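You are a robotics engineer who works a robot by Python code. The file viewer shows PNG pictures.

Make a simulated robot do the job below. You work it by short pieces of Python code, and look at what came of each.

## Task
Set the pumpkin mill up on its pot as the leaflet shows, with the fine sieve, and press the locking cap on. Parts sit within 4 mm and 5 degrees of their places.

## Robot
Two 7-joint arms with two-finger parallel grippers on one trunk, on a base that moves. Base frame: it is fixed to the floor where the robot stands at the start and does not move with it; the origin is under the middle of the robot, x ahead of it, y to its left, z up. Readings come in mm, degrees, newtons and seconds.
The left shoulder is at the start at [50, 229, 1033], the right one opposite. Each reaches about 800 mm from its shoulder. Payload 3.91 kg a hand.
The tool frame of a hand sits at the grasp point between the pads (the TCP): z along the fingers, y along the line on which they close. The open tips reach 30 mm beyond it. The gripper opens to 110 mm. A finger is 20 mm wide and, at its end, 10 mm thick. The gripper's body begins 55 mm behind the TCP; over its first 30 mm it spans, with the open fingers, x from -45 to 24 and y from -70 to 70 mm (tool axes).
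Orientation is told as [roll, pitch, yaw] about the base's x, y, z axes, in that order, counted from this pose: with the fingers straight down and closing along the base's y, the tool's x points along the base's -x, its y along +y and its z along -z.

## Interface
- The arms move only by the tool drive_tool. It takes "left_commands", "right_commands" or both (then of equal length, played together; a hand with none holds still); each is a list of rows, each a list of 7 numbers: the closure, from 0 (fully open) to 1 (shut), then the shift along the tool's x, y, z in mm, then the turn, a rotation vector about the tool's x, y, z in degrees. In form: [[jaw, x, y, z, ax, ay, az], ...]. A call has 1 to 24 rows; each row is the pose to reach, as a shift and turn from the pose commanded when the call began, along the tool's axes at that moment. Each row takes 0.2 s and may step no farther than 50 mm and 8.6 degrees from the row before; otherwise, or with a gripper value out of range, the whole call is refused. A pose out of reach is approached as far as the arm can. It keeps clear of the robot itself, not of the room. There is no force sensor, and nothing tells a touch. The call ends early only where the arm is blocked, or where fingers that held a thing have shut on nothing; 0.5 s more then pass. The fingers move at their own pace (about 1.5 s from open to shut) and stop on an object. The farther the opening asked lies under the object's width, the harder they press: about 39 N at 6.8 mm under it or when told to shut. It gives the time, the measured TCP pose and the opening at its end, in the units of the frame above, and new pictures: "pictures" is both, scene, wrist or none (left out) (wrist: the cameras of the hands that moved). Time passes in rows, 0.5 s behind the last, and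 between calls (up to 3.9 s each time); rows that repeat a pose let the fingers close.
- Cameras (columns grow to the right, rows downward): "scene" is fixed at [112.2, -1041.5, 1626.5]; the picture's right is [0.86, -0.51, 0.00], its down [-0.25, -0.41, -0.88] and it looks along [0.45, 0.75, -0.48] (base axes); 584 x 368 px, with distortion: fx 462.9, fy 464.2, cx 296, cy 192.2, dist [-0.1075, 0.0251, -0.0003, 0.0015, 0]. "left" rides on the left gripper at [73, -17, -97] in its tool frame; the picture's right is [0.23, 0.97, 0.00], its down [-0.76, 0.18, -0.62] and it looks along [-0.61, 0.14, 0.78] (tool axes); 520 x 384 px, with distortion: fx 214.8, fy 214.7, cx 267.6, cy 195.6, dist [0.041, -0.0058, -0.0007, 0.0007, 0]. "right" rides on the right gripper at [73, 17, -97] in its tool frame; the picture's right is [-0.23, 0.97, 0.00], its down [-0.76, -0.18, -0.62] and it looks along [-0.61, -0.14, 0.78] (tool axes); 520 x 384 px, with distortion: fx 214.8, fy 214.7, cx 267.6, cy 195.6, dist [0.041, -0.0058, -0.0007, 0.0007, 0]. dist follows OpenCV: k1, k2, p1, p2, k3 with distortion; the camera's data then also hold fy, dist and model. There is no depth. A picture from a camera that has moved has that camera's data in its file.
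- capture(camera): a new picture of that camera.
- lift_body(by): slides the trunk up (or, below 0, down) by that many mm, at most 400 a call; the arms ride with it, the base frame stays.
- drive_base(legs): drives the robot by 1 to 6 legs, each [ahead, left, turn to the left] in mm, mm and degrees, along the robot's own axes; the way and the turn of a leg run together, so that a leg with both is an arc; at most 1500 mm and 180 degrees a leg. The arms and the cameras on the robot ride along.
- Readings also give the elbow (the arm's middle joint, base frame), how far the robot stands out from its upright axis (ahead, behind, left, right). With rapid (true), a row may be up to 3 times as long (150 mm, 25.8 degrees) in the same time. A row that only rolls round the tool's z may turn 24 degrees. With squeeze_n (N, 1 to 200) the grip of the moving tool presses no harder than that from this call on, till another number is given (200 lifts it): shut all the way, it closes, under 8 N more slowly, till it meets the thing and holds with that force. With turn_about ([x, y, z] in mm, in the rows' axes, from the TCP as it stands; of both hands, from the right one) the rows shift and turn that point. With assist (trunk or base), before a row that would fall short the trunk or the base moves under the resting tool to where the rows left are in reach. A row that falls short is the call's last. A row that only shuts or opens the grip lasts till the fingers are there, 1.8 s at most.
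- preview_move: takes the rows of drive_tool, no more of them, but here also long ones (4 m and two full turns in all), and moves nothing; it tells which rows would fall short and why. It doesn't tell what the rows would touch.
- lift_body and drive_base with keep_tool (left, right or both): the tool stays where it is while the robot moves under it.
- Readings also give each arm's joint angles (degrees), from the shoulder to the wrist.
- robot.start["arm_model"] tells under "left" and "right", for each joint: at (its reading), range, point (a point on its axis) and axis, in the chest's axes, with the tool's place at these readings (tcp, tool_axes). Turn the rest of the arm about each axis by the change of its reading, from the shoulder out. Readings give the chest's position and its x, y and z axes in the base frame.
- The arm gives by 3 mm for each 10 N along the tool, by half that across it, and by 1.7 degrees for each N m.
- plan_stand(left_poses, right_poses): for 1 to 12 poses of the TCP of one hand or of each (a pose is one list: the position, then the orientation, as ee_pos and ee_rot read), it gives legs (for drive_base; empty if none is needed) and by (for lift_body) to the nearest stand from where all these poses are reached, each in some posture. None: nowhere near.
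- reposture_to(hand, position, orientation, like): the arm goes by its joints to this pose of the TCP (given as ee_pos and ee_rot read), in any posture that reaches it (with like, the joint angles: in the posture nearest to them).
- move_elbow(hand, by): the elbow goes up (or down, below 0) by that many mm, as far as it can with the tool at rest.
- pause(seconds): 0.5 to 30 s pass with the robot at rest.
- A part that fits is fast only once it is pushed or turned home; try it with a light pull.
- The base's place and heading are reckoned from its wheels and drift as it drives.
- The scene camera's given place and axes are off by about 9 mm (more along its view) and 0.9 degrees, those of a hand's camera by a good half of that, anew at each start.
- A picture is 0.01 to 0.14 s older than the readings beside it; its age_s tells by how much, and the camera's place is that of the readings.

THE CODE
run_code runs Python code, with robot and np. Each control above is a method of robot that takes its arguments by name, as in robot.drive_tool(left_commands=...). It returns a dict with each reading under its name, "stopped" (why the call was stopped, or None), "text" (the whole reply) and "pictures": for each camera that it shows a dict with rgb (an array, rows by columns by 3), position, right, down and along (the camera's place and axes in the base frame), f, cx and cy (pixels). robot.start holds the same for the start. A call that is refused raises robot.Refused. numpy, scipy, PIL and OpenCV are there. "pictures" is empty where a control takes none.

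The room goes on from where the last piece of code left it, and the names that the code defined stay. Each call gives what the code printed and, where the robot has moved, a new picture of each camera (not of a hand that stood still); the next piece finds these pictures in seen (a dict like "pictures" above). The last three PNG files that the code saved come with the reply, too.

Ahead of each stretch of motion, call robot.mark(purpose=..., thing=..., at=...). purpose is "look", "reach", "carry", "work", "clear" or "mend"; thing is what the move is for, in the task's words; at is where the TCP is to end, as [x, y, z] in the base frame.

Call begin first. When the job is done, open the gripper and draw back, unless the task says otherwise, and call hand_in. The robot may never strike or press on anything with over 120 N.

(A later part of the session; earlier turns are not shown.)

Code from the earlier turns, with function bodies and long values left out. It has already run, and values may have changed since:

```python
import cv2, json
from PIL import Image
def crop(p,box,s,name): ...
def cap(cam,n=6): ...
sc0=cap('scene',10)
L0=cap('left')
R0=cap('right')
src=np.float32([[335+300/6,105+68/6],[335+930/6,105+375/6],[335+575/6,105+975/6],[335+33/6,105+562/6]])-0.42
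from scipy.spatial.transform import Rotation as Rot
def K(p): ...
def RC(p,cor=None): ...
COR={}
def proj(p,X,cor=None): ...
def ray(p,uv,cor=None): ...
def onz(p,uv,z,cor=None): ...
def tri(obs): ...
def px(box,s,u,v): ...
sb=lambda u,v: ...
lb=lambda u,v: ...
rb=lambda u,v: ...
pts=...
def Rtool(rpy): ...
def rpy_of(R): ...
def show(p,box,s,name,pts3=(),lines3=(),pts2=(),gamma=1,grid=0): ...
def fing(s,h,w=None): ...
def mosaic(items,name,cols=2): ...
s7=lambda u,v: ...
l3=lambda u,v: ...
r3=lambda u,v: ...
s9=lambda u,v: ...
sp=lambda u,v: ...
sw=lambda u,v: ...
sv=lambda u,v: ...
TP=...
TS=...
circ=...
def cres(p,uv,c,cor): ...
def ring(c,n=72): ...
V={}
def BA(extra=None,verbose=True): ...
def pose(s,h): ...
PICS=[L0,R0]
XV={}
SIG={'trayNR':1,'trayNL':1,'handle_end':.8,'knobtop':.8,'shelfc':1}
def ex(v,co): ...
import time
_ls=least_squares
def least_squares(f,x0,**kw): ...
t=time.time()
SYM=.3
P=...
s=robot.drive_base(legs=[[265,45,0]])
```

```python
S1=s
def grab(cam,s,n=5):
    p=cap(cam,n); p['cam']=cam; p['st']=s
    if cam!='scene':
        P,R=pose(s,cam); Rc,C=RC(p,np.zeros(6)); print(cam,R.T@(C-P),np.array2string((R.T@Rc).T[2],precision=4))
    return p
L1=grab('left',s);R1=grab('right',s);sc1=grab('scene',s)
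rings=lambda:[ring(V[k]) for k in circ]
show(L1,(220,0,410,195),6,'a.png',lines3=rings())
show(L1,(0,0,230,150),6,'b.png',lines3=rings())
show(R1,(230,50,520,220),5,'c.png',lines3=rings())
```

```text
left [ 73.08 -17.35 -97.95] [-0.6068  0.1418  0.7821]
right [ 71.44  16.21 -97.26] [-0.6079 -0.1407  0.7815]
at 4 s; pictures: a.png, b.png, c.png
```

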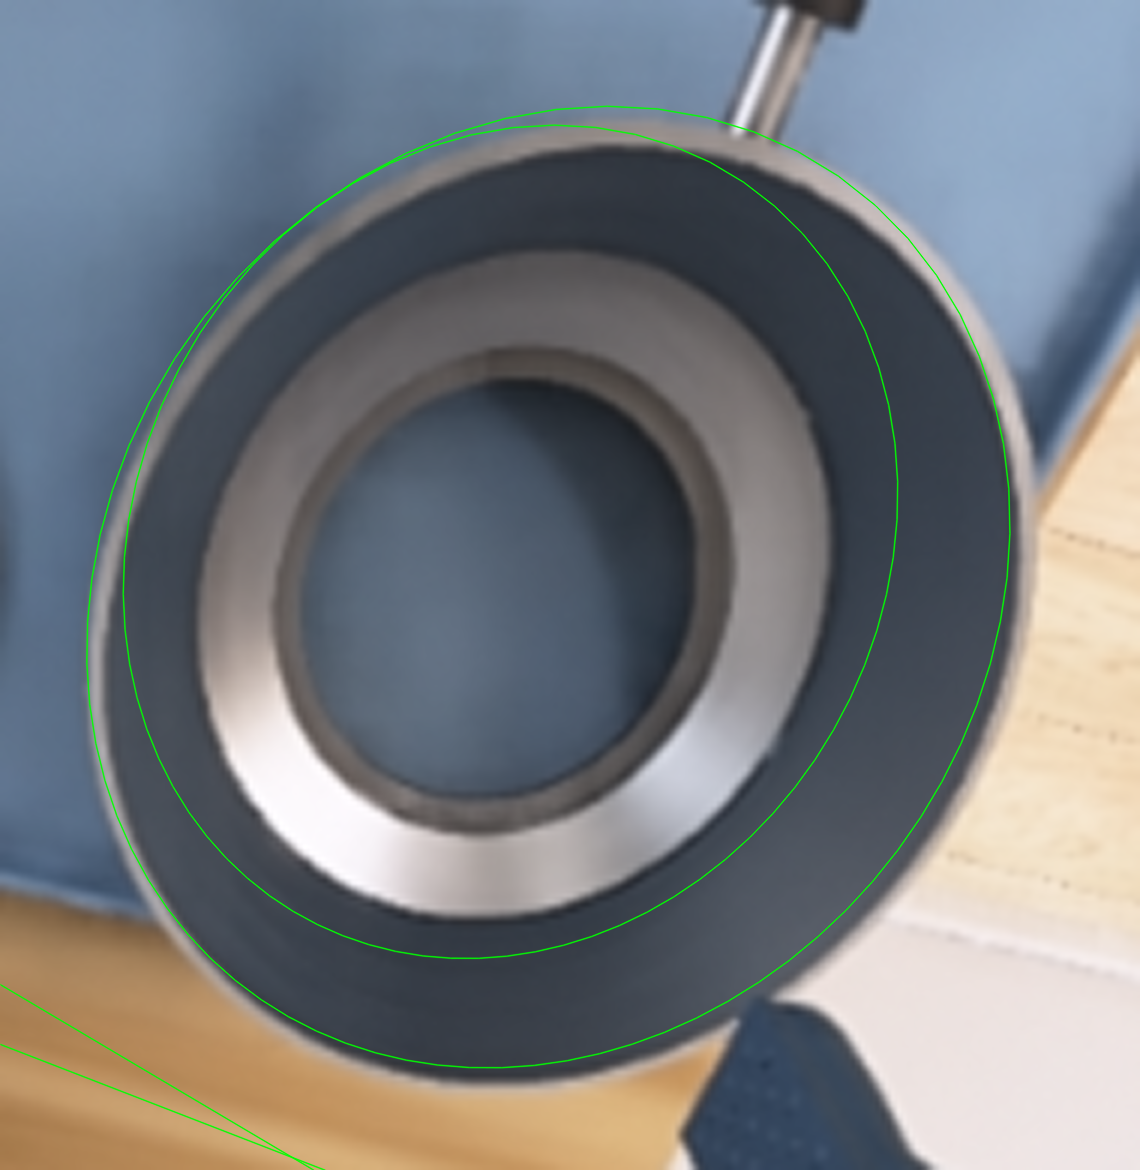

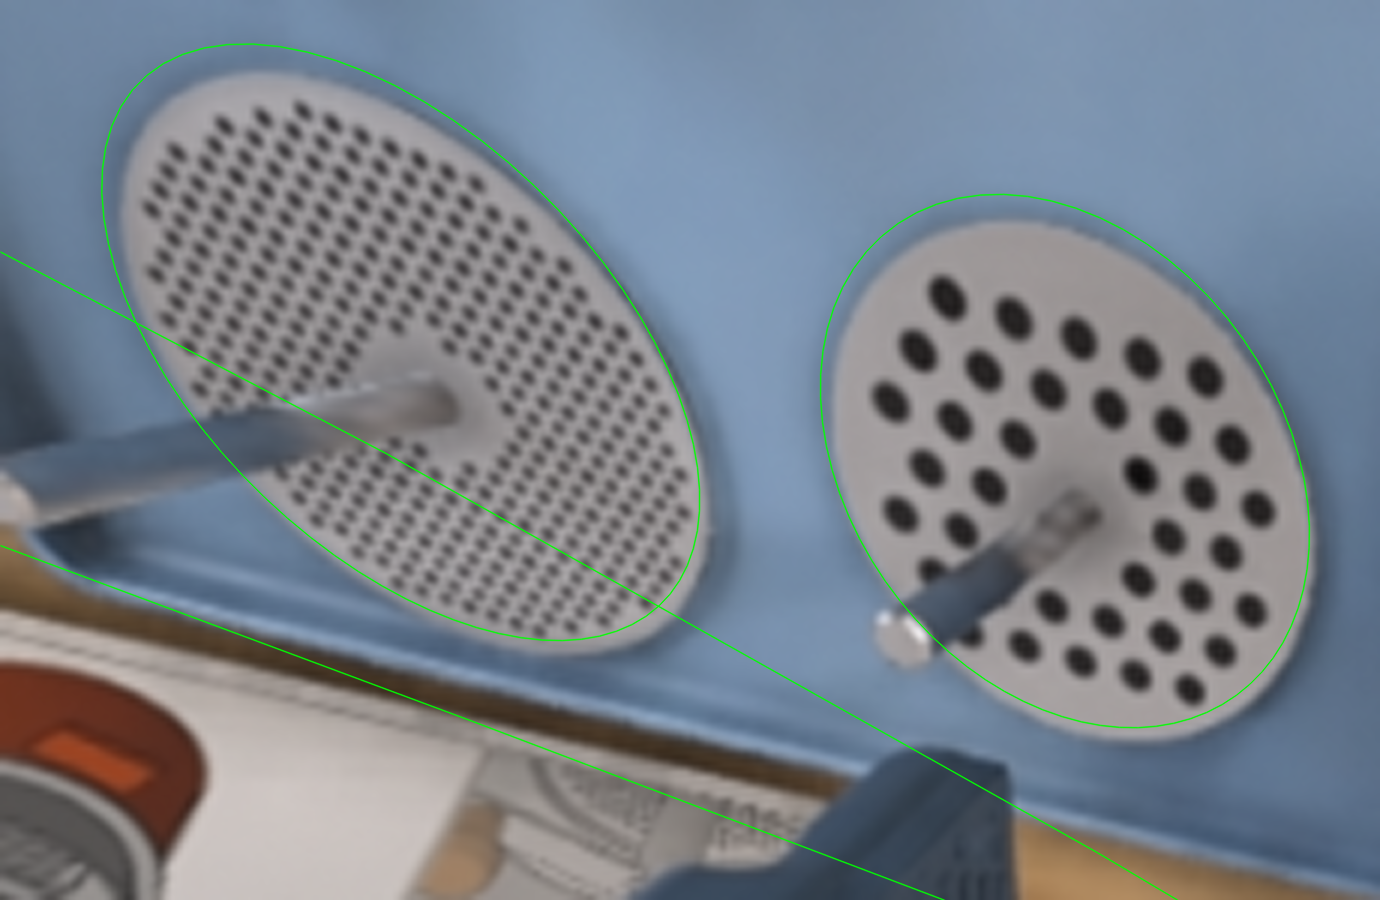

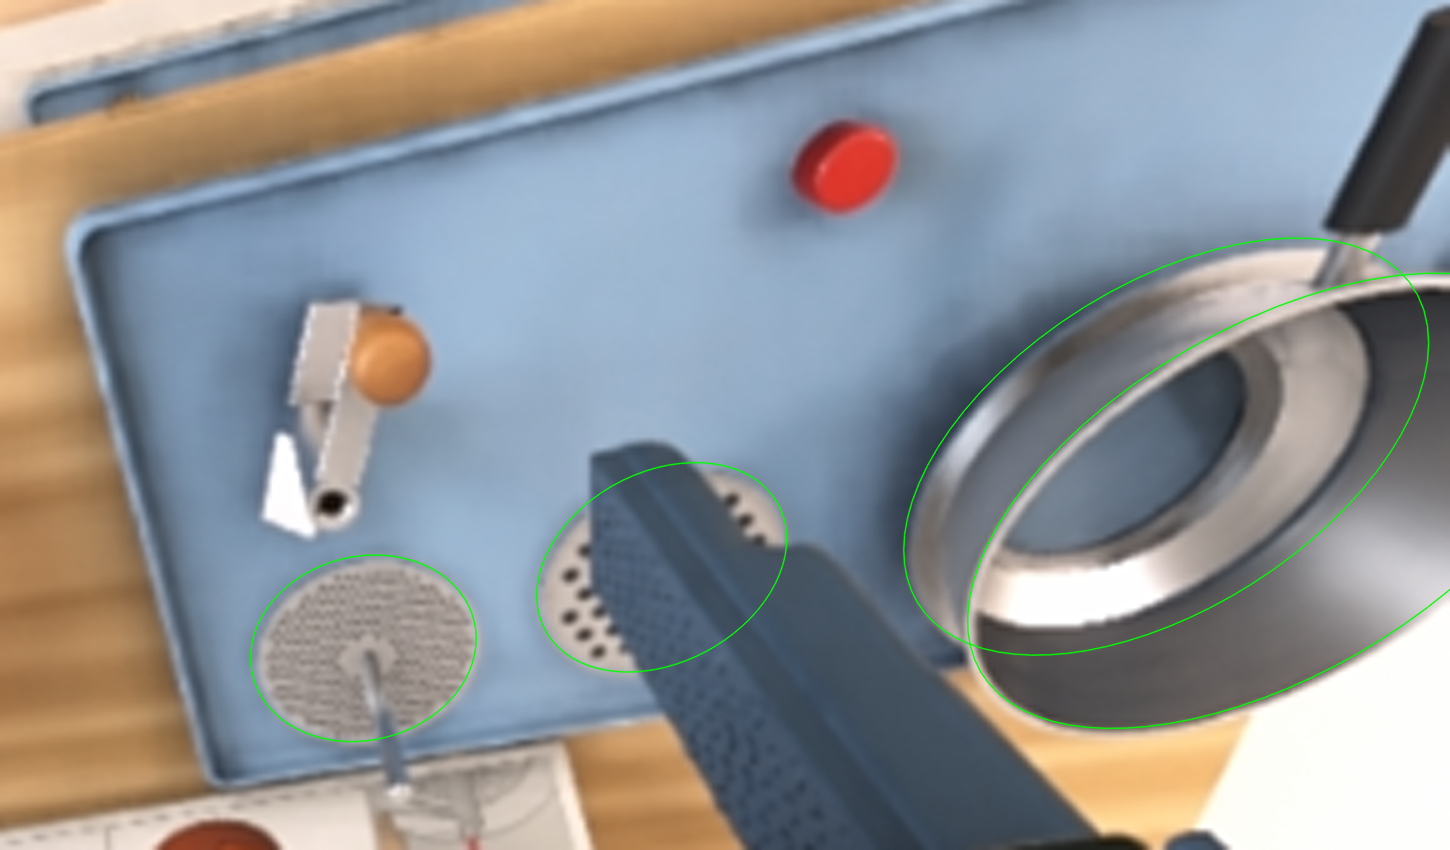

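```python
def toolpic(p,sg):
    q=dict(p); q.pop('id',None)
    q['position']=np.array([73,17*sg,-97.3]); q['right']=np.array([-.2267*sg,.974,0]); q['down']=np.array([-.7612,-.1772*sg,-.6238]); q['along']=np.array([-.6076,-.1414*sg,.7816])
    q['st']={p['cam']+'_ee_pos':[0,0,0],p['cam']+'_ee_rot':[0,180,0]}; q['pre']=False
    return q
TL=toolpic(L0,-1);TR=toolpic(R0,1)
sub=lambda p:TL if p is L0 else TR if p is R0 else p
TP=[(sub(a[0]),)+a[1:] for a in TP]
TP=[a if a[0] is not sc0 else a[:4]+(1.3,) for a in TP]
TS={k:[(sub(p),uv) for p,uv in o] for k,o in TS.items()}
def avgpose(p):
    T=TL if p['cam']=='left' else TR
    P,R=pose(p['st'],p['cam']); p.setdefault('pos_raw',np.array(p['position'],float))
    p['position']=(p['pos_raw']+P+R@T['position'])/2
for p in(L0,R0,L1,R1): avgpose(p)
L0['pre']=R0['pre']=True
def RC(p,cor=None):
    if '_R' not in p or p['_k'] is not p['right']:
        u,s,vt=np.linalg.svd(np.array([p['right'],p['down'],p['along']],float).T); p['_R']=u@vt; p['_k']=p['right']
    R=p['_R']; C=np.array(p['position'],float)
    if cor is None: cor=corof(V,p)
    return R@cv2.Rodrigues(np.radians(cor[3:]))[0], C+R@cor[:3]
def corof(v,p):
    c=v['cam_'+p['cam']]+(v.get('n%d'%p['id'],0) if 'id' in p else 0)
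    if p.get('pre') and 'odo' in v:
        if '_R' not in p: RC(p,np.zeros(6))
        R=p['_R'];C=p['position']; o=v['odo']; t=np.radians(o[2])
        c=c+np.r_[R.T@[o[0]-t*C[1],o[1]+t*C[0],0],R[2]*o[2]]
    return c
from scipy.sparse import lil_matrix
def BA(extra=None,verbose=True,only=None):
    var={}
    for c in('scene','left','right'): var['cam_'+c]=np.zeros(6)
    for k,o in pts.items(): var[k]=V[k] if k in V else tri(o)[0]
    for k,c in circ.items(): var[k]=np.array(c['x'],float)
    for k in TS: var[k]=V[k]
    var['fg']=np.zeros(3); var['odo']=np.zeros(3)
    for k,v in XV.items(): var[k]=np.array(v,float)
    for i,p in enumerate(PICS): p['id']=i; var['n%d'%i]=np.zeros(6)
    for k in var:
        if k in V: var[k]=np.array(V[k],float)
    dep=lambda ps:set(sum([['cam_'+p['cam']]+(['n%d'%p['id']] if 'id' in p else [])+(['odo'] if p.get('pre') else []) for p in ps],[]))
    B={}
    B['ps']=({'cam_scene'},lambda v:v['cam_scene']/[6,6,14,.6,.6,.6])
    for c in('left','right'): B['p'+c]=({'cam_'+c},lambda v,c=c:v['cam_'+c]/[3.5,3.5,7,.35,.35,.35])
    B['fg']=({'fg'},lambda v:v['fg']/[.5,.5,.7]); B['odo']=({'odo'},lambda v:v['odo']/[5,5,.5])
    for i in range(len(PICS)): B['n%d'%i]=({'n%d'%i},lambda v,i=i:v['n%d'%i]/[.5,.5,.5,.1,.1,.1])
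    for k,o in pts.items(): B[k]=({k}|dep([p for p,_ in o]),lambda v,k=k,o=o:np.concatenate([proj(p,v[k],corof(v,p))-uv for p,uv in o])/SIG.get(k,.4))
    for k,c in circ.items():
        for j,(p,uv) in enumerate(c['obs']): B['%s/%d'%(k,j)]=({k}|dep([p]),lambda v,k=k,p=p,uv=uv:cres(p,uv,v[k],corof(v,p))*min(1,np.sqrt(10/len(uv)))/.4)
    for k,o in TS.items(): B[k]=({k,'cam_left','cam_right'},lambda v,k=k,o=o:np.concatenate([proj(p,v[k],corof(v,p))-uv for p,uv in o])/.7)
    B['sym']=(set(TS),lambda v:np.r_[v['s1']-v['s4']*[1,-1,1],v['s2']-v['s3']*[1,-1,1]]/SYM)
    B['TP']=({'fg'}|dep([a[0] for a in TP]),lambda v:np.concatenate([(proj(p,pose(p['st'],h)[0]+pose(p['st'],h)[1]@(t+np.sign(t)*v['fg']),corof(v,p))-uv)/s for p,h,t,uv,s in TP]))
    if extra: B['extra']=(set(var),lambda v:extra(v))
    keys=list(var); idx=dict(zip(keys,np.cumsum([0]+[len(var[k]) for k in keys]))); n=sum(len(var[k]) for k in keys)
    for it in range(10):
        r={b:f(var) for b,(d,f) in B.items()}; J=[]
        for b,(d,f) in B.items():
            j=np.zeros((len(r[b]),n))
            for k in d:
                for i in range(len(var[k])):
                    var[k][i]+=1e-3; j[:,idx[k]+i]=(f(var)-r[b])/1e-3; var[k][i]-=1e-3
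            J.append(j)
        J=np.vstack(J); rr=np.concatenate(list(r.values()))
        w=np.ones(len(rr)) if it<3 else np.minimum(1,2/np.maximum(np.abs(rr),1e-9))
        Hh=J.T@(J*w[:,None])+1e-6*np.eye(n); dx=-np.linalg.solve(Hh,J.T@(w*rr))
        for k in keys: var[k]=var[k]+dx[idx[k]:idx[k]+len(var[k])]
        if it>3 and np.abs(dx).max()<.02: break
    V.update(var); sd=np.sqrt(np.diag(np.linalg.inv(Hh)))
    if verbose:
        for k in keys:
            if only and k not in only and not k.startswith('cam') and not (k[0]=='n' and k[1].isdigit()): continue
            print(k,V[k],'sd',sd[idx[k]:idx[k]+len(var[k])],['%.1f'%np.abs(r[b]).max() for b in r if b==k or b.startswith(k+'/')])
        print('TP',r['TP']); print('extra',r.get('extra'))
    return r
la=lambda u,v:px((220,0),6,u,v); lc=lambda u,v:px((0,0),6,u,v); r5=lambda u,v:px((230,50),5,u,v)
pts.pop('coarse')
pts['captop'].append((R1,r5(852,170))); pts['tubetop'].append((R1,r5(331,503))); pts['trayNR'].append((R1,r5(79,226)))
pts['finetop']=[(sc0,sv(942,321)),(R1,r5(399,793))]
pts['coarsetop']=[(sc0,sv(594,104)),(L1,lc(903,639))]
pts['knobtop'].append((R1,r5(390,361)))
pts['h1']=[(L0,lb(641,529)),(L1,lc(947,298))]; pts['h2']=[(L0,lb(747,549)),(L1,lc(1205,377))]; pts['h3']=[(L0,lb(733,637)),(L1,lc(1189,690))]
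circ['fine']['obs']+=[(L1,[lc(*a) for a in[(122,210),(160,110),(265,72),(400,112),(540,205),(660,360),(708,520),(675,615),(570,655),(430,625),(300,530),(165,350)]]),(R1,[r5(*a) for a in[(255,660),(290,595),(375,560),(450,587),(479,645),(445,708),(350,744),(283,720)]])]
circ['coarseC']['obs']+=[(L1,[lc(*a) for a in[(832,410),(880,280),(1015,219),(1150,262),(1270,390),(1314,550),(1270,685),(1135,742),(1010,705),(860,540)]])]
circ['bowlrim']['obs']+=[(L1,[la(*a) for a in[(96,660),(135,490),(800,167),(930,265),(1010,420),(1022,600),(950,815),(800,975),(500,1087),(300,1035),(165,895)]]),(R1,[r5(*a) for a in[(1430,283),(1300,304),(1150,378),(1030,482),(973,610),(1015,705),(1120,730),(1280,688),(1420,612)]])]
circ['flange']['obs']+=[(R1,[r5(*a) for a in[(1290,247),(1180,268),(1050,338),(950,445),(909,555),(935,622)]])]
circ['cone']=dict(x=[811,270,882,78],obs=[(L1,[la(*a) for a in[(198,620),(250,430),(390,295),(560,250),(720,305),(820,460),(815,660),(690,845),(480,917),(280,835)]]),(R1,[r5(*a) for a in[(1345,315),(1368,380),(1320,480),(1200,580),(1060,627),(990,616)]])])
circ['seat']=dict(x=[811,270,865,58],obs=[(L1,[la(*a) for a in[(274,610),(315,470),(410,378),(530,346),(660,400),(733,560),(690,715),(600,800),(480,834),(330,760)]]),(R1,[r5(*a) for a in[(1262,342),(1284,395),(1245,470),(1160,540),(1050,572),(1000,563)]])])
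circ['hole']=dict(x=[811,270,862,51],obs=[(L1,[la(*a) for a in[(300,610),(340,485),(420,408),(525,378),(635,425),(696,560),(655,700),(580,770),(475,797),(350,738)]]),(R1,[r5(*a) for a in[(1228,355),(1246,400),(1210,465),(1140,522),(1050,552)]])])
PICS=[L0,R0,L1,R1]
def ex(v): return np.r_[np.concatenate([(v['bowlrim'][:2]-v[k][:2])/.3 for k in('flange','cone','seat','hole')]),(v['fine'][2:]-v['coarseC'][2:])/.2,(v['finetop'][:2]-v['fine'][:2])/.3,(v['coarsetop'][:2]-v['coarseC'][:2])/.3,(v['finetop'][2]-v['coarsetop'][2])/.2]
t=time.time(); r=BA(ex); print(time.time()-t)
show(R1,(100,120,220,220),10,'a.png',lines3=[ring(V['potrim'])],pts3=[V['earA'],V['earB']])
c=show(R1,(190,195,360,265),8,None); Image.fromarray(c[::-1,::-1]).save('b.png')
```

```text
cam_scene [-0.43 -2.09 23.39 -0.6  -0.02 -0.58] sd [3.33 2.78 4.26 0.11 0.13 0.13] []
cam_left [ 5.67  1.14  8.26 -0.06 -0.06 -0.16] sd [0.33 0.55 1.2  0.12 0.13 0.11] []
cam_right [ 1.01 -3.33 -1.81  0.08  0.26  0.22] sd [0.38 0.55 1.27 0.12 0.11 0.11] []
captop [664.02 143.53 874.5 ] sd [1.11 0.95 2.02] ['1.0']
trayNR [ 615.52 -140.76  865.51] sd [1.45 1.48 2.42] ['0.9']
trayNL [628.53 385.8  865.16] sd [3.39 4.8  5.4 ] ['0.1']
handle_end [642.83 274.96 937.95] sd [2.45 2.35 3.27] ['0.3']
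knobtop [648.81 -41.37 982.91] sd [1.22 0.96 1.78] ['1.2']
tubetop [710.45 -63.71 948.77] sd [1.33 0.87 2.  ] ['0.5']
gear1 [ 649.02 -142.99  467.79] sd [1.73 1.43 3.39] ['0.4']
gear2 [651.66 -58.15 472.88] sd [1.7  1.37 3.44] ['0.7']
gear3 [712.57 -60.11 473.22] sd [2.49 2.23 4.44] ['0.3']
gear4 [ 718.75 -144.36  466.71] sd [2.49 2.11 4.4 ] ['0.1']
bar1 [684.63  11.28 469.37] sd [1.79 1.39 3.58] ['0.6']
bar2 [686.2   60.4  469.08] sd [1.81 1.44 3.67] ['0.4']
shelfc [612.65 371.94 455.49] sd [3.34 4.74 8.14] ['0.6']
earA [ 623.44 -315.79  932.86] sd [1.64 1.39 2.09] ['1.1']
earB [ 617.55 -362.41  933.15] sd [1.66 1.47 2.09] ['0.4']
finetop [846.87 -56.39 964.49] sd [1.23 0.84 1.6 ] ['1.7']
coarsetop [834.54  88.1  964.49] sd [1.07 0.7  1.59] ['0.6']
h1 [797.17  60.09 859.96] sd [1.21 0.99 2.34] ['0.1']
h2 [798.5  116.73 860.2 ] sd [1.2  0.87 2.39] ['0.4']
h3 [871.4  114.64 860.81] sd [1.65 0.98 2.66] ['0.4']
potrim [ 723.73 -353.45  949.18   82.69] sd [1.67 1.28 1.86 0.48] ['1.0', '1.3']
bowlrim [813.85 271.87 940.64  93.3 ] sd [1.06 0.86 1.6  0.34] ['0.6', '1.5', '2.6', '2.0']
flange [813.85 271.94 887.3   90.55] sd [1.09 0.9  1.78 0.45] ['0.9', '1.3', '1.8']
fine [847.   -56.46 859.25  56.66] sd [1.2  0.82 1.72 0.2 ] ['1.5', '1.7', '2.7', '1.4']
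coarseC [834.54  88.01 859.25  56.78] sd [1.08 0.69 1.72 0.2 ] ['1.9', '1.7', '1.4']
cone [814.18 271.77 884.22  75.45] sd [1.09 0.89 2.01 0.39] ['1.7', '1.0']
seat [813.73 271.82 869.41  57.03] sd [1.09 0.9  2.03 0.32] ['2.5', '1.9']
hole [813.91 271.79 860.96  49.94] sd [1.1  0.9  2.05 0.3 ] ['1.4', '1.6']
s1 [ 22.64 -45.32 -63.18] sd [0.86 0.8  1.13] ['0.5']
s2 [ 22.92 -24.64 -63.3 ] sd [0.91 0.49 1.14] ['0.4']
s3 [ 23.01  24.81 -63.25] sd [0.9  0.48 1.14] ['0.3']
s4 [ 22.76  45.43 -63.1 ] sd [0.85 0.79 1.13] ['0.4']
fg [-0.26  0.22 -0.11] sd [0.2  0.42 0.68] ['0.5']
odo [ 3.24  3.07 -0.03] sd [1.1  2.05 0.15] ['0.6']
n0 [ 0.2   0.37 -0.26 -0.05 -0.03 -0.06] sd [0.49 0.47 0.46 0.09 0.09 0.09] ['0.7']
n1 [-0.2  -0.02  0.03  0.02 -0.09  0.  ] sd [0.49 0.48 0.49 0.08 0.08 0.09] ['0.9']
n2 [ 0.   -0.43  0.38  0.11 -0.05 -0.04] sd [0.48 0.47 0.46 0.09 0.09 0.08] ['1.1']
n3 [-0.03  0.03 -0.16 -0.04  0.05  0.07] sd [0.48 0.46 0.47 0.08 0.08 0.08] ['0.7']
TP [ 0.51 -0.13  0.32  0.53  0.11  0.58  0.65  0.14  0.49  0.15  0.99  0.95  0.18 -1.06  0.18 -0.61 -0.11  0.39 -0.36  0.23 -1.02 -0.02]
extra [-0.02 -0.24 -1.11  0.32  0.39  0.18 -0.19  0.25 -0.01 -0.56 -0.42  0.23 -0.    0.28 -0.02]
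0.5166277885437012
at 4 s; pictures: a.png, b.png
```

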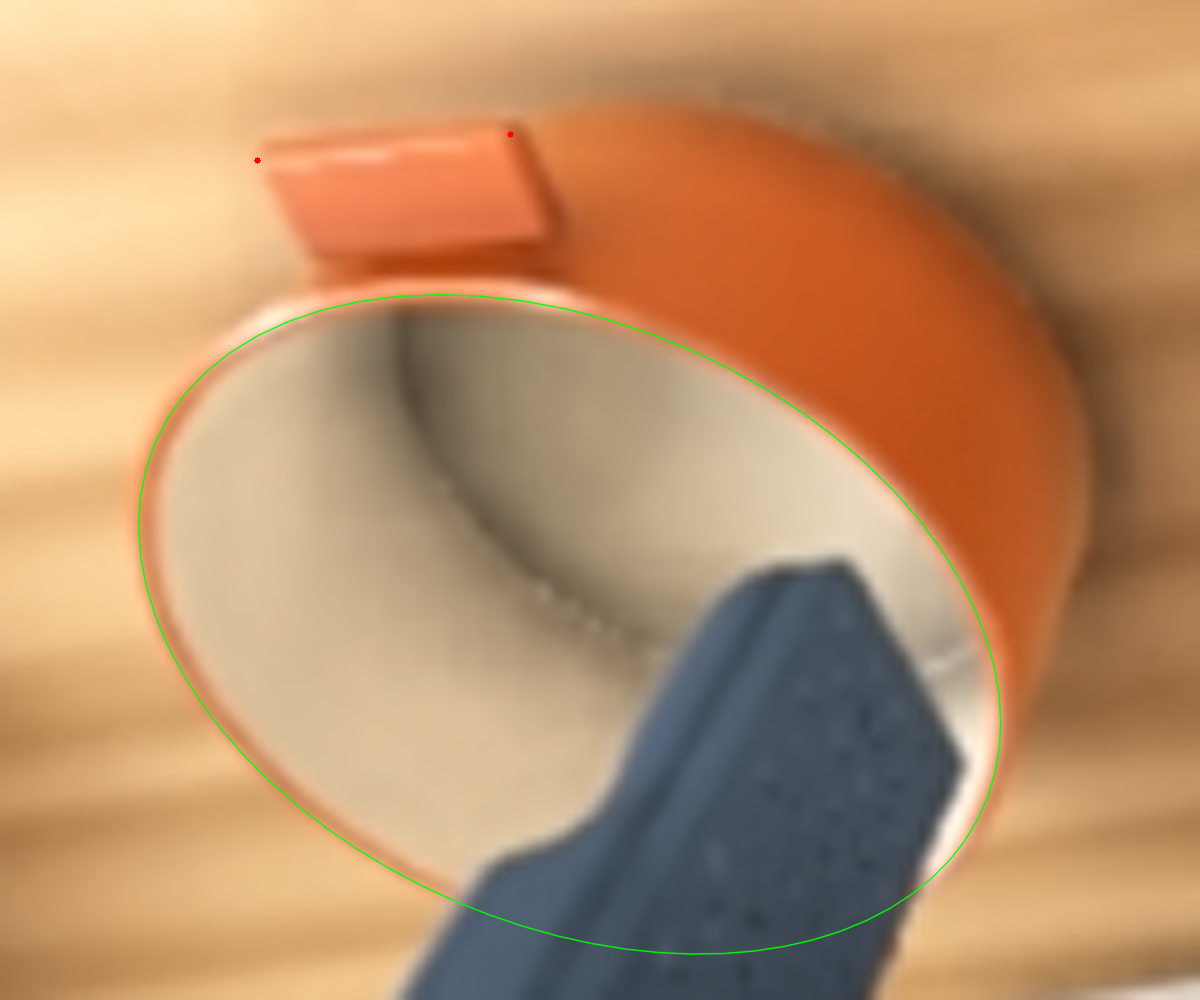

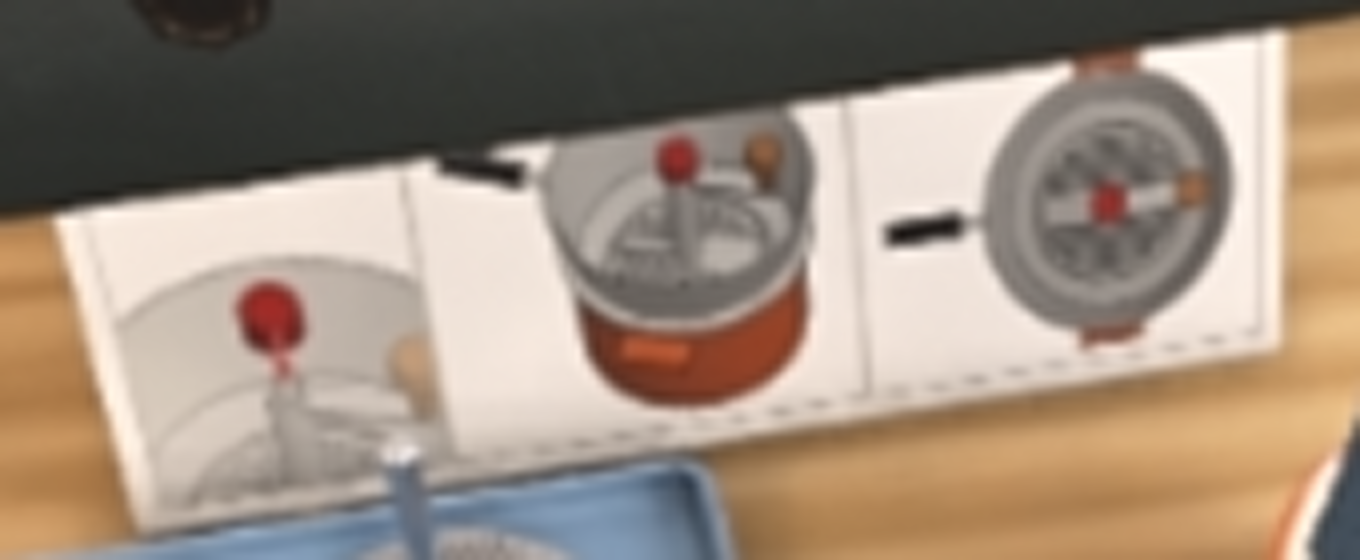

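```python
rp=lambda u,v:px((100,120),10,u,v)
circ['potrim']['obs'].append((R1,[rp(*a) for a in[(146,520),(185,395),(290,315),(440,290),(600,313),(760,388),(900,510),(985,630),(1003,740),(960,850),(400,875),(270,770),(185,650)]]))
pts['earA'].append((R1,rp(511,138)));pts['earB'].append((R1,rp(262,163)))
r=BA(ex,False); print(V['potrim'],V['earA'],V['earB'])
m=(V['earA']+V['earB'])/2; far=onz(sc0,np.array([sp(835,220),sp(950,325)]),m[2]); print(far)
ang=lambda d:np.degrees(np.arctan2(d[1],d[0]))
print('pot yaw',ang(V['potrim'][:3]-m),ang(far.mean(0)-m),ang(V['earA']-V['earB'])-90)
h=tri([(L1,la(803,10)),(R1,r5(1360,236)),(sc0,sw(335,356))]); print(h)
print('handle',ang(V['handle_end']-V['bowlrim'][:3]),ang(h[0]-V['bowlrim'][:3]))
from scipy.interpolate import CubicSpline,PchipInterpolator
Rz=lambda a:Rot.from_euler('z',a,degrees=True).as_matrix()
CMD={h:[*pose(S1,h),0.] for h in('left','right')}
def path(h,wps,n=None,vmax=44,wmax=7.8,jaw=None,jspan=(0,.7)):
    P0,R0_,j0=CMD[h]
    E=[rpy_of(R0_)]
    for p,R in wps:
        e=rpy_of(R); e[2]=E[-1][2]+(e[2]-E[-1][2]+180)%360-180; E.append(e)
    Q=np.c_[np.array([P0]+[p for p,R in wps],float),np.array(E)]
    d=np.maximum(np.linalg.norm(np.diff(Q[:,:3],axis=0),axis=1)/vmax,np.linalg.norm(np.diff(Q[:,3:],axis=0),axis=1)/wmax)+1e-6
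    t=np.r_[0,np.cumsum(d)]; f=PchipInterpolator(t/t[-1],Q)
    for N in ([n] if n else range(1,25)):
        v=np.minimum(1,np.minimum(np.arange(N)+.8,N-np.arange(N)-.3)/2.5); u=np.cumsum(v)/v.sum()
        q=f(np.clip(np.r_[0,u],0,1)); Rs=[Rtool(e) for e in q[:,3:]]
        st=np.linalg.norm(np.diff(q[:,:3],axis=0),axis=1).max(); sr=max(np.degrees(Rot.from_matrix(a.T@b).magnitude()) for a,b in zip(Rs,Rs[1:]))
        if st<=vmax*1.05 and sr<=wmax*1.05: break
    j1=j0 if jaw is None else jaw
    js=j0+(j1-j0)*np.clip(((np.arange(N)+1)/N-jspan[0])/(jspan[1]-jspan[0]),0,1)
    rows=[[float(j),*map(float,R0_.T@(p-P0)),*map(float,Rot.from_matrix(R0_.T@R).as_rotvec(degrees=True))] for j,p,R in zip(js,q[1:,:3],Rs[1:])]
    return rows,[q[-1,:3],Rs[-1],j1]
LOG=[]
def run(right=None,left=None,**kw):
    global s
    a={}
    if right: a['right_commands']=right[0]
    if left: a['left_commands']=left[0]
    s=robot.drive_tool(**a,**kw)
    for h,m in(('right',right),('left',left)):
        if m:
            CMD[h]=m[1]; P,R=pose(s,h); LOG.append((h,m[1],s))
            print(h,len(m[0]),'rows; cmd',m[1][0],rpy_of(m[1][1]),'meas',P,s[h+'_ee_rot'],'err',P-m[1][0],'w',s[h+'_width'],'q',s[h+'_joint angles'],'elbow',s[h+'_elbow'])
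    print('stopped',s['stopped'],'chest',s['chest position'],'base',s['robot x, y, heading'])
    if s['stopped']: print(s['text'])
    return s
jw=lambda w:1-w/110
def rimgrasp(c,th,tilt=16,depth=12):
    R=Rtool([tilt,0,th-270]); e=np.array([np.cos(np.radians(th)),np.sin(np.radians(th)),0])
    return c[:3]+c[3]*e+depth*R[:,2],R
G,RG=rimgrasp(V['bowlrim'],222); print(G,RG[:,2])
pre=G-75*RG[:,2]
mr=path('right',[(pre-[35,70,-70],Rtool([12,0,-38])),(pre,RG)],jaw=jw(46))
ml=path('left',[([565,440,1135],Rtool([0,0,0]))],n=len(mr[0]))
print(len(mr[0]),robot.preview_move(right_commands=mr[0],left_commands=ml[0])['text'])
def rel(h,ps):
    P0,R0_,j=CMD[h]; return [[j,*map(float,R0_.T@(np.array(p)-P0)),*map(float,Rot.from_matrix(R0_.T@R).as_rotvec(degrees=True))] for p,R in ps]
G2,RG2=rimgrasp(np.r_[V['potrim'][:2],1005,93.3],222-96.6)
seq=[(pre,RG),(G,RG),(G+[0,0,170],RG),(G2+[0,0,100],RG2),(G2,RG2),(G2+[0,0,90],RG2),([847,-56,1050],Rtool([0,0,-97])),([847,-56,955],Rtool([0,0,-97])),([847,-56,1130],Rtool([0,0,-97])),([724,-353,1130],Rtool([0,0,-97])),([724,-353,1020],Rtool([0,0,-97])),([710,-64,1050],Rtool([0,0,-179])),([664,143,890],Rtool([0,0,-97]))]
rr=rel('right',seq); print(robot.preview_move(right_commands=rr,left_commands=[ml[0][-1]]*len(rr))['text'])
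```

```text
[ 723.75 -353.52  948.82   82.57] [ 623.69 -316.26  932.95] [ 618.03 -362.63  932.92]
[[ 829.48 -343.75  932.93]
 [ 824.77 -391.33  932.93]]
pot yaw -7.790664813739986 -7.756581665936427 -6.958697585843581
(array([703.46, 273.7 , 933.74]), array([-1.46,  0.51,  1.2 , -1.67, -0.28, -0.4 ]))
handle 178.96307271620972 179.0145311121284
[746.85 211.56 929.03] [ 0.2   0.18 -0.96]
11 left hand would fall short: row 11 (row 11: joint 1, 6 at its end (1 is at the shoulder); short by 7.0 mm and 0.0 degrees; another posture of the arm reaches the last pose; with assist the robot looks for a place from which the rows are in reach)
left hand would fall short: row 1, 2, 3, 4, 5, 6, 7, 8, 9, 10, 11, 12, 13 (row 1: joint 1, 6 at its end (1 is at the shoulder); short by 7.0 mm and 0.0 degrees; another posture of the arm reaches the last pose; with assist the robot looks for a place from which the rows are in reach)
at 4 s; pictures: scene
```

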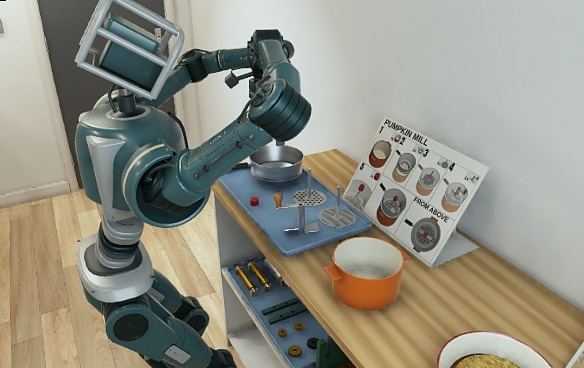

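```python
ml=path('left',[([610,490,1085],Rtool([0,0,15]))],n=len(mr[0]))
t=robot.preview_move(right_commands=mr[0],left_commands=ml[0])['text']; print(t)
if 'would fall short:' not in t:
    robot.mark(purpose="reach",thing="mill bowl",at=G.round().tolist())
    run(right=mr,left=ml)
    R2=grab('right',s); avgpose(R2)
    show(R2,(100,40,520,290),3,'a.png',lines3=[ring(V[k]) for k in('bowlrim','flange','cone','hole','coarseC')]+fing(s,'right'))
```

```text
every row is in reach
right 11 rows; cmd [ 731.49  197.73 1001.13] [ 16.   0. -48.] meas [ 732.7  198.9 1000.7] [15.8, 0.0, -48.0] err [ 1.21  1.17 -0.43] w 46.2 q [117.8, -13.2, -120.5, 74.4, -60.2, 53.0, -55.9] elbow [591.2, -93.2, 1291.8]
left 11 rows; cmd [ 610.  490. 1085.] [ 0.  0. 15.] meas [ 607.9  488.  1086.6] [-0.2, 0.0, 14.9] err [-2.1 -2.   1.6] w 110.0 q [111.2, 89.9, -89.2, 112.3, -81.2, 110.0, -140.9] elbow [341.6, 586.0, 1167.7]
stopped None chest [272.6, 47.3, 1161.3] base [274.8, 44.0, -0.4]
right [ 72.52  16.87 -98.53] [-0.605  -0.1427  0.7834]
at 7 s; pictures: scene, right, left, a.png
```

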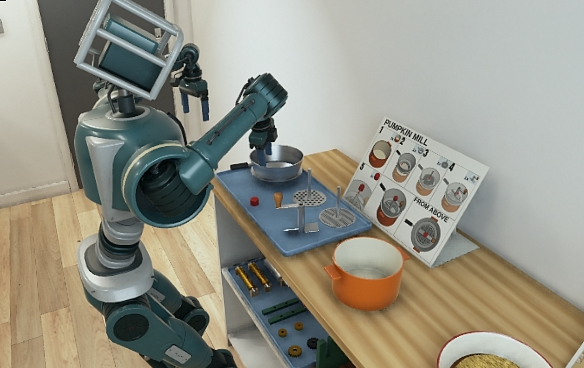

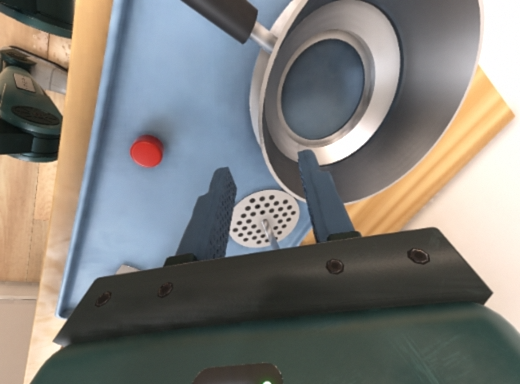

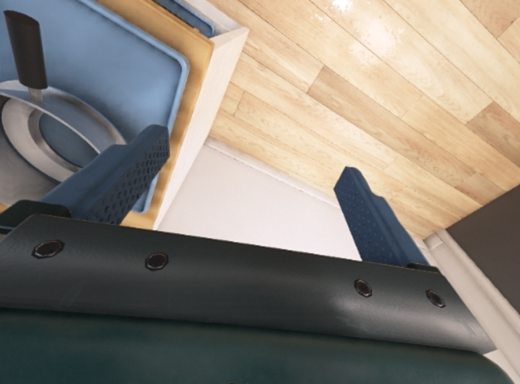

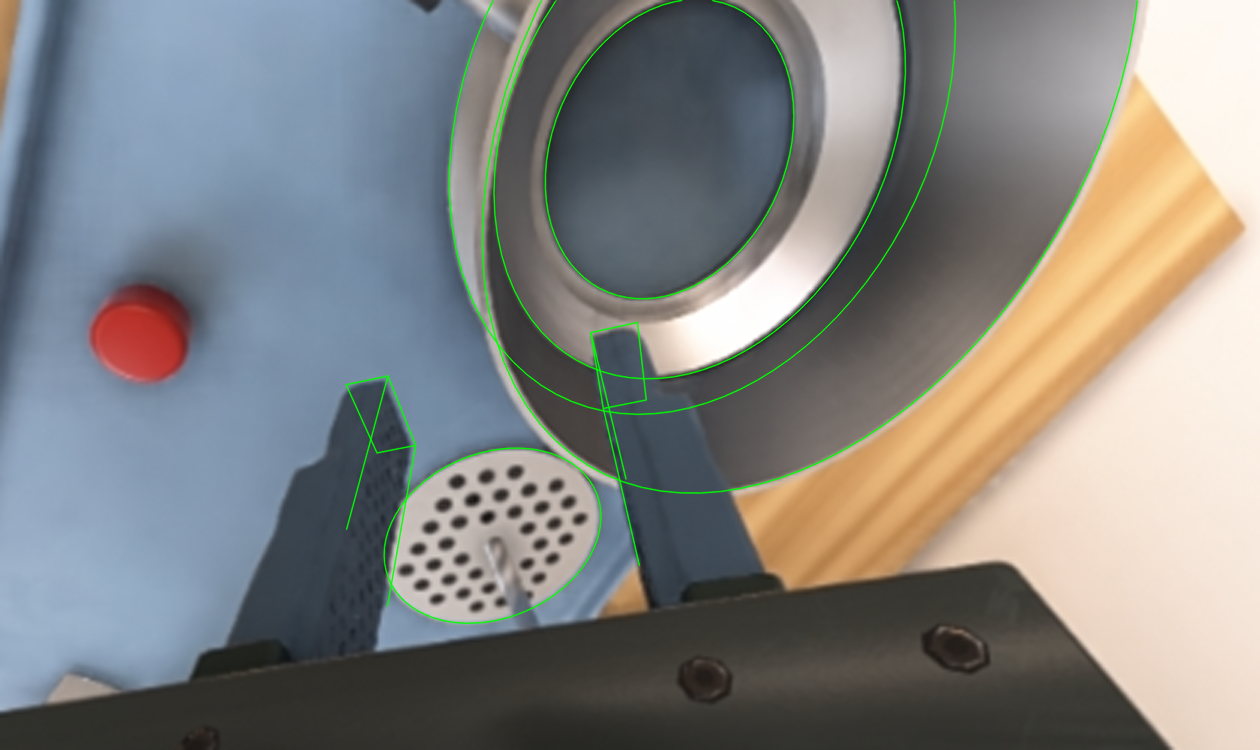

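```python
def close(m,j=1.):
    rows,c=m; return rows+[[j]+rows[-1][1:]],[c[0],c[1],j]
OFF=np.array([1.0,.8,0])
run(right=close(path('right',[(G-OFF,RG)],vmax=25,jaw=jw(30))))
R3=grab('right',s); avgpose(R3)
show(R3,(100,0,520,290),3,'a.png',lines3=[ring(V[k]) for k in('bowlrim','flange','cone','hole')]+fing(s,'right'))
```

```text
right 6 rows; cmd [745.85 210.76 929.03] [ 16.   0. -48.] meas [746.6 210.9 931.7] [16.9, -0.5, -47.7] err [0.75 0.14 2.67] w 3.6 q [103.6, -14.4, -118.1, 68.4, -75.8, 53.3, -52.5] elbow [609.1, -87.0, 1222.0]
stopped None chest [272.5, 47.3, 1161.7] base [274.8, 44.0, -0.4]
right [ 72.42  17.81 -98.51] [-0.6065 -0.1392  0.7828]
at 9 s; pictures: scene, right, a.png
```

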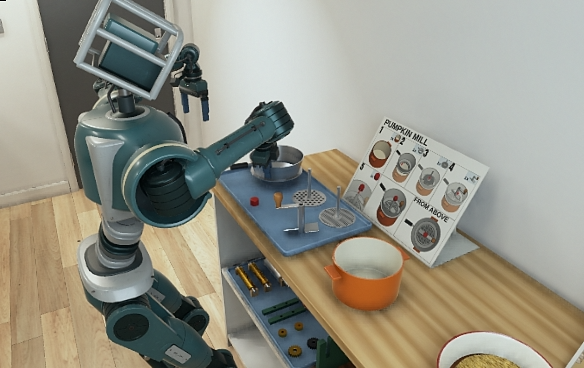

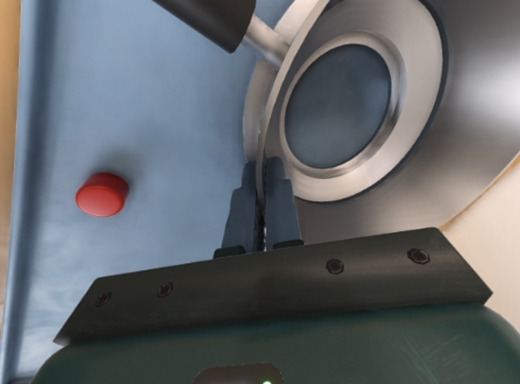

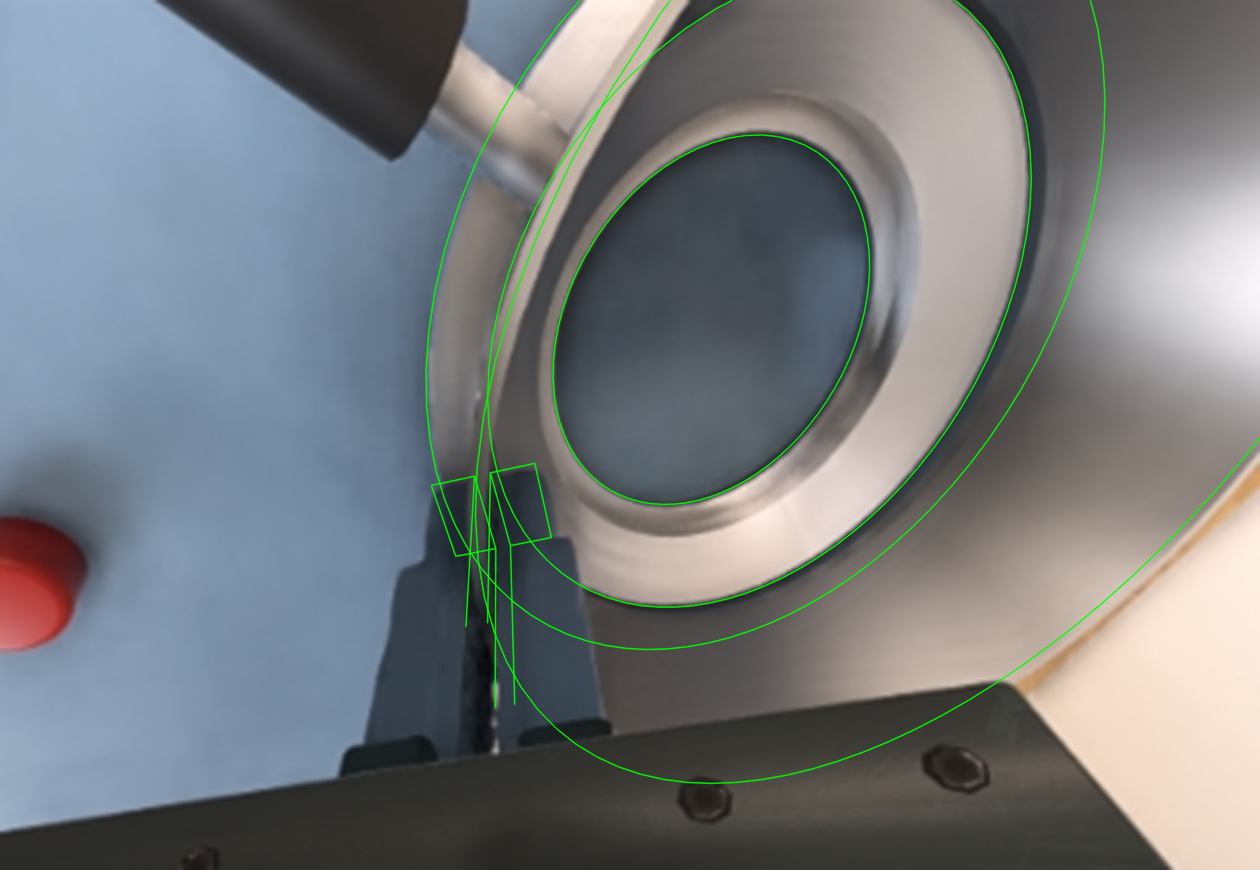

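```python
Gc=CMD['right'][0].copy(); bc=V['bowlrim'][:3].copy(); pc=V['potrim'][:3].copy()
DY=(-7.7+90)-179.0
def bowlpose(xy,dz,dyaw):
    return np.r_[xy,bc[2]+dz]+Rz(dyaw)@(G-bc), Rz(dyaw)@RG
robot.mark(purpose="carry",thing="mill bowl",at=bowlpose(pc[:2],64,DY)[0].round().tolist())
w=[bowlpose(bc[:2]-[2,2],60,0),bowlpose([795,215],160,-12),bowlpose([755,-40],180,-55),bowlpose([728,-290],165,DY+6),bowlpose(pc[:2],115,DY)]
m=path('right',w,vmax=42); t=robot.preview_move(right_commands=m[0])['text']; print(len(m[0]),t)
if 'every' in t:
    run(right=m)
    R4=grab('right',s); avgpose(R4); sc4=grab('scene',s)
    show(R4,(100,0,520,290),3,'a.png',lines3=[ring(V['potrim'])],pts3=[V['earA'],V['earB']])
    show(sc4,(290,150,440,320),6,'b.png',lines3=[ring(V['potrim'])]+[ring(np.r_[pc[:2],V[k][2]+115,V[k][3]]) for k in('bowlrim','flange')])
```

```text
21 every row is in reach
right 21 rows; cmd [ 671.72 -280.04 1044.03] [  16.     0.  -144.7] meas [ 727.2  185.1 1070.6] [16.7, -0.2, -55.1] err [ 55.48 465.14  26.57] w 0.0 q [119.0, -6.9, -107.8, 77.0, -68.3, 65.8, -45.9] elbow [593.5, -124.9, 1303.7]
stopped stopped in row 5 (right hand): the held thing left the tool; the commanded pose is now the measured one chest [272.2, 47.0, 1161.7] base [274.7, 44.0, -0.4]
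time_s: 10.3
left_ee_pos: [606.9, 487.9, 1086.2]
left_ee_rot: [-0.2, -0.1, 14.9]
left_width: 110.0
left_joint angles: [111.1, 89.9, -89.3, 112.4, -81.2, 109.9, -140.8]
left_elbow: [341.6, 586.0, 1167.7]
right_ee_pos: [727.2, 185.1, 1070.6]
right_ee_rot: [16.7, -0.2, -55.1]
right_width: 0.0
right_joint angles: [119.0, -6.9, -107.8, 77.0, -68.3, 65.8, -45.9]
right_elbow: [593.5, -124.9, 1303.7]
right joints allow a turn about the tool's z of: [210.0, -130.0]
trunk travel left (down, up): [-382.0, 121.0]
robot x, y, heading: [274.7, 44.0, -0.4]
stands out: [499.0, 295.0, 596.0, 295.0]
chest position: [272.2, 47.0, 1161.7]
chest axes: [[1.0, -0.0038, 0.0005], [0.0038, 1.0, 0.0002], [-0.0005, -0.0002, 1.0]]
stopped in row 5 (right hand): the held thing left the tool; the commanded pose is now the measured one
right [ 74.43  17.88 -98.69] [-0.6077 -0.1398  0.7818]
at 10 s; pictures: scene, right, a.png, b.png
```

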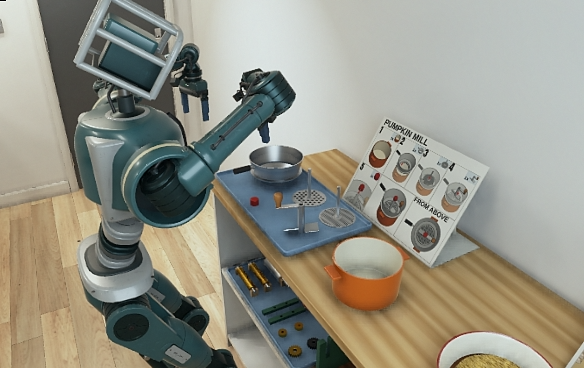

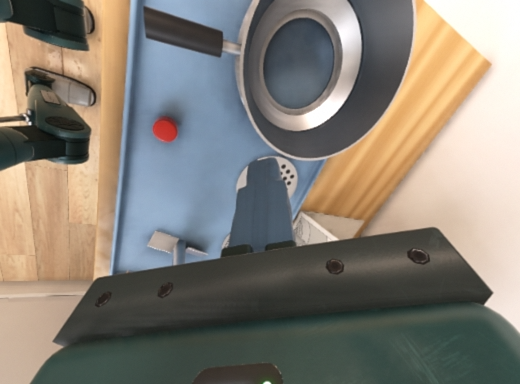

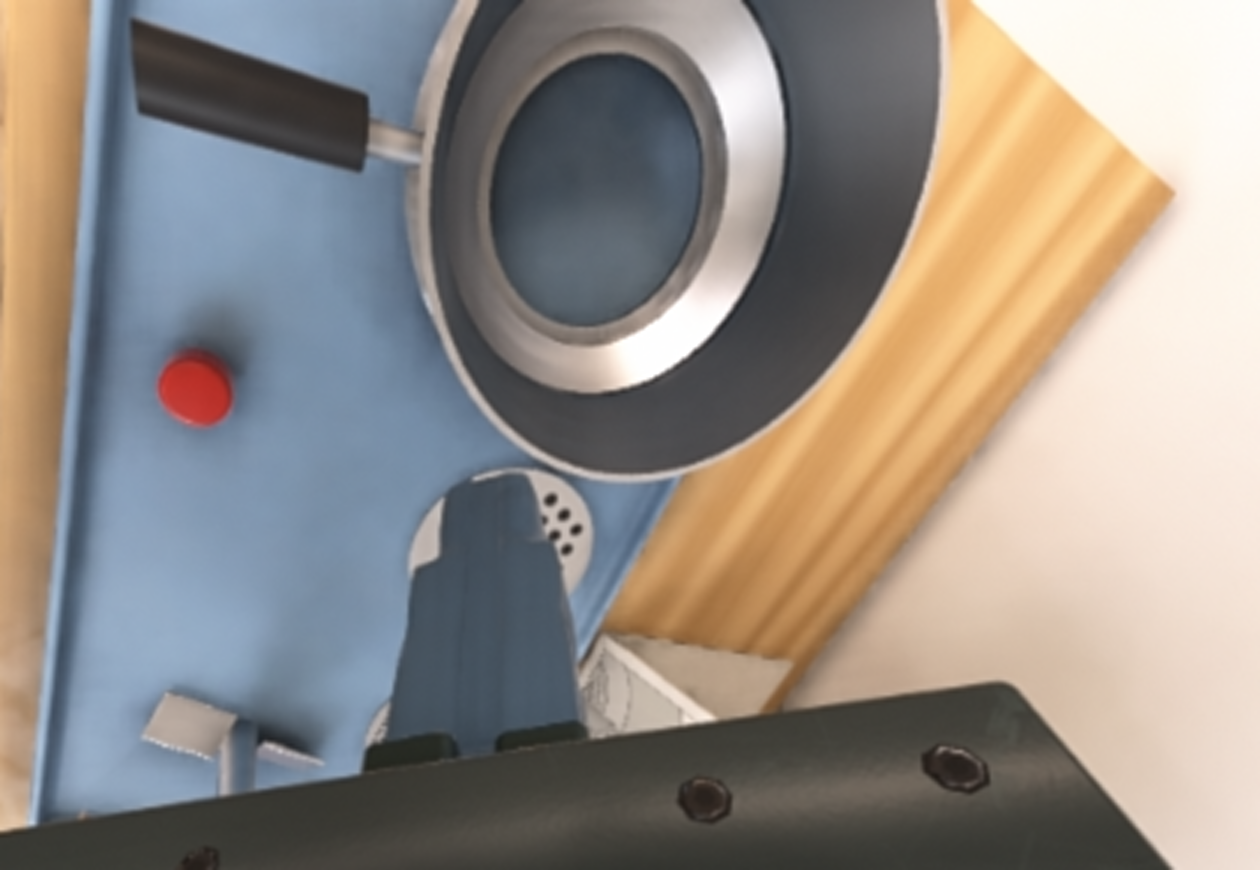

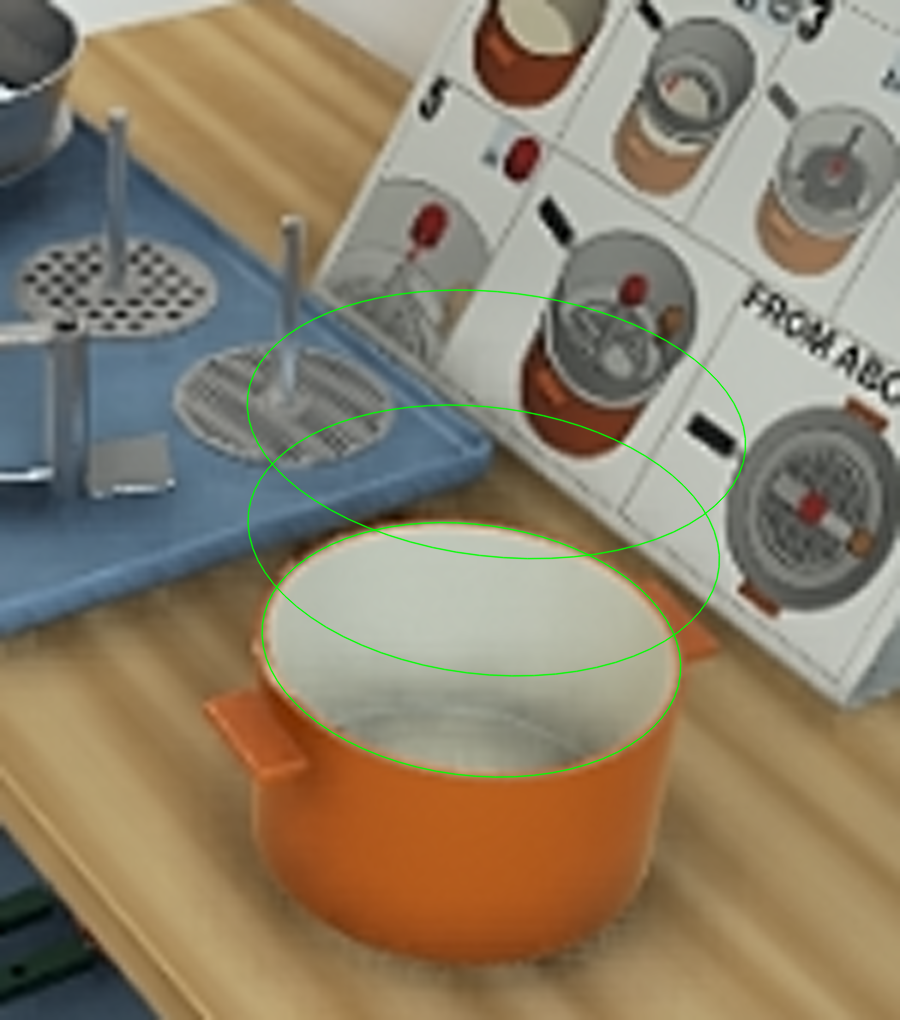

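```python
CMD['right']=[*pose(s,'right'),1.]
S4=s; L4=grab('left',s); avgpose(L4)
show(R3,(205,120,320,265),8,'a.png',gamma=.6)
show(R4,(130,0,430,200),5,'b.png',lines3=[ring(V[k]) for k in('bowlrim','cone','hole','coarseC')],pts3=[V['captop']])
mosaic([show(L4,(0,0,150,210),5,None,gamma=.8),show(sc4,(220,135,320,215),8,None)],'c.png')
```

```text
left [ 71.39 -18.45 -96.66] [-0.6075  0.1408  0.7817]
at 10 s; pictures: a.png, b.png, c.png
```

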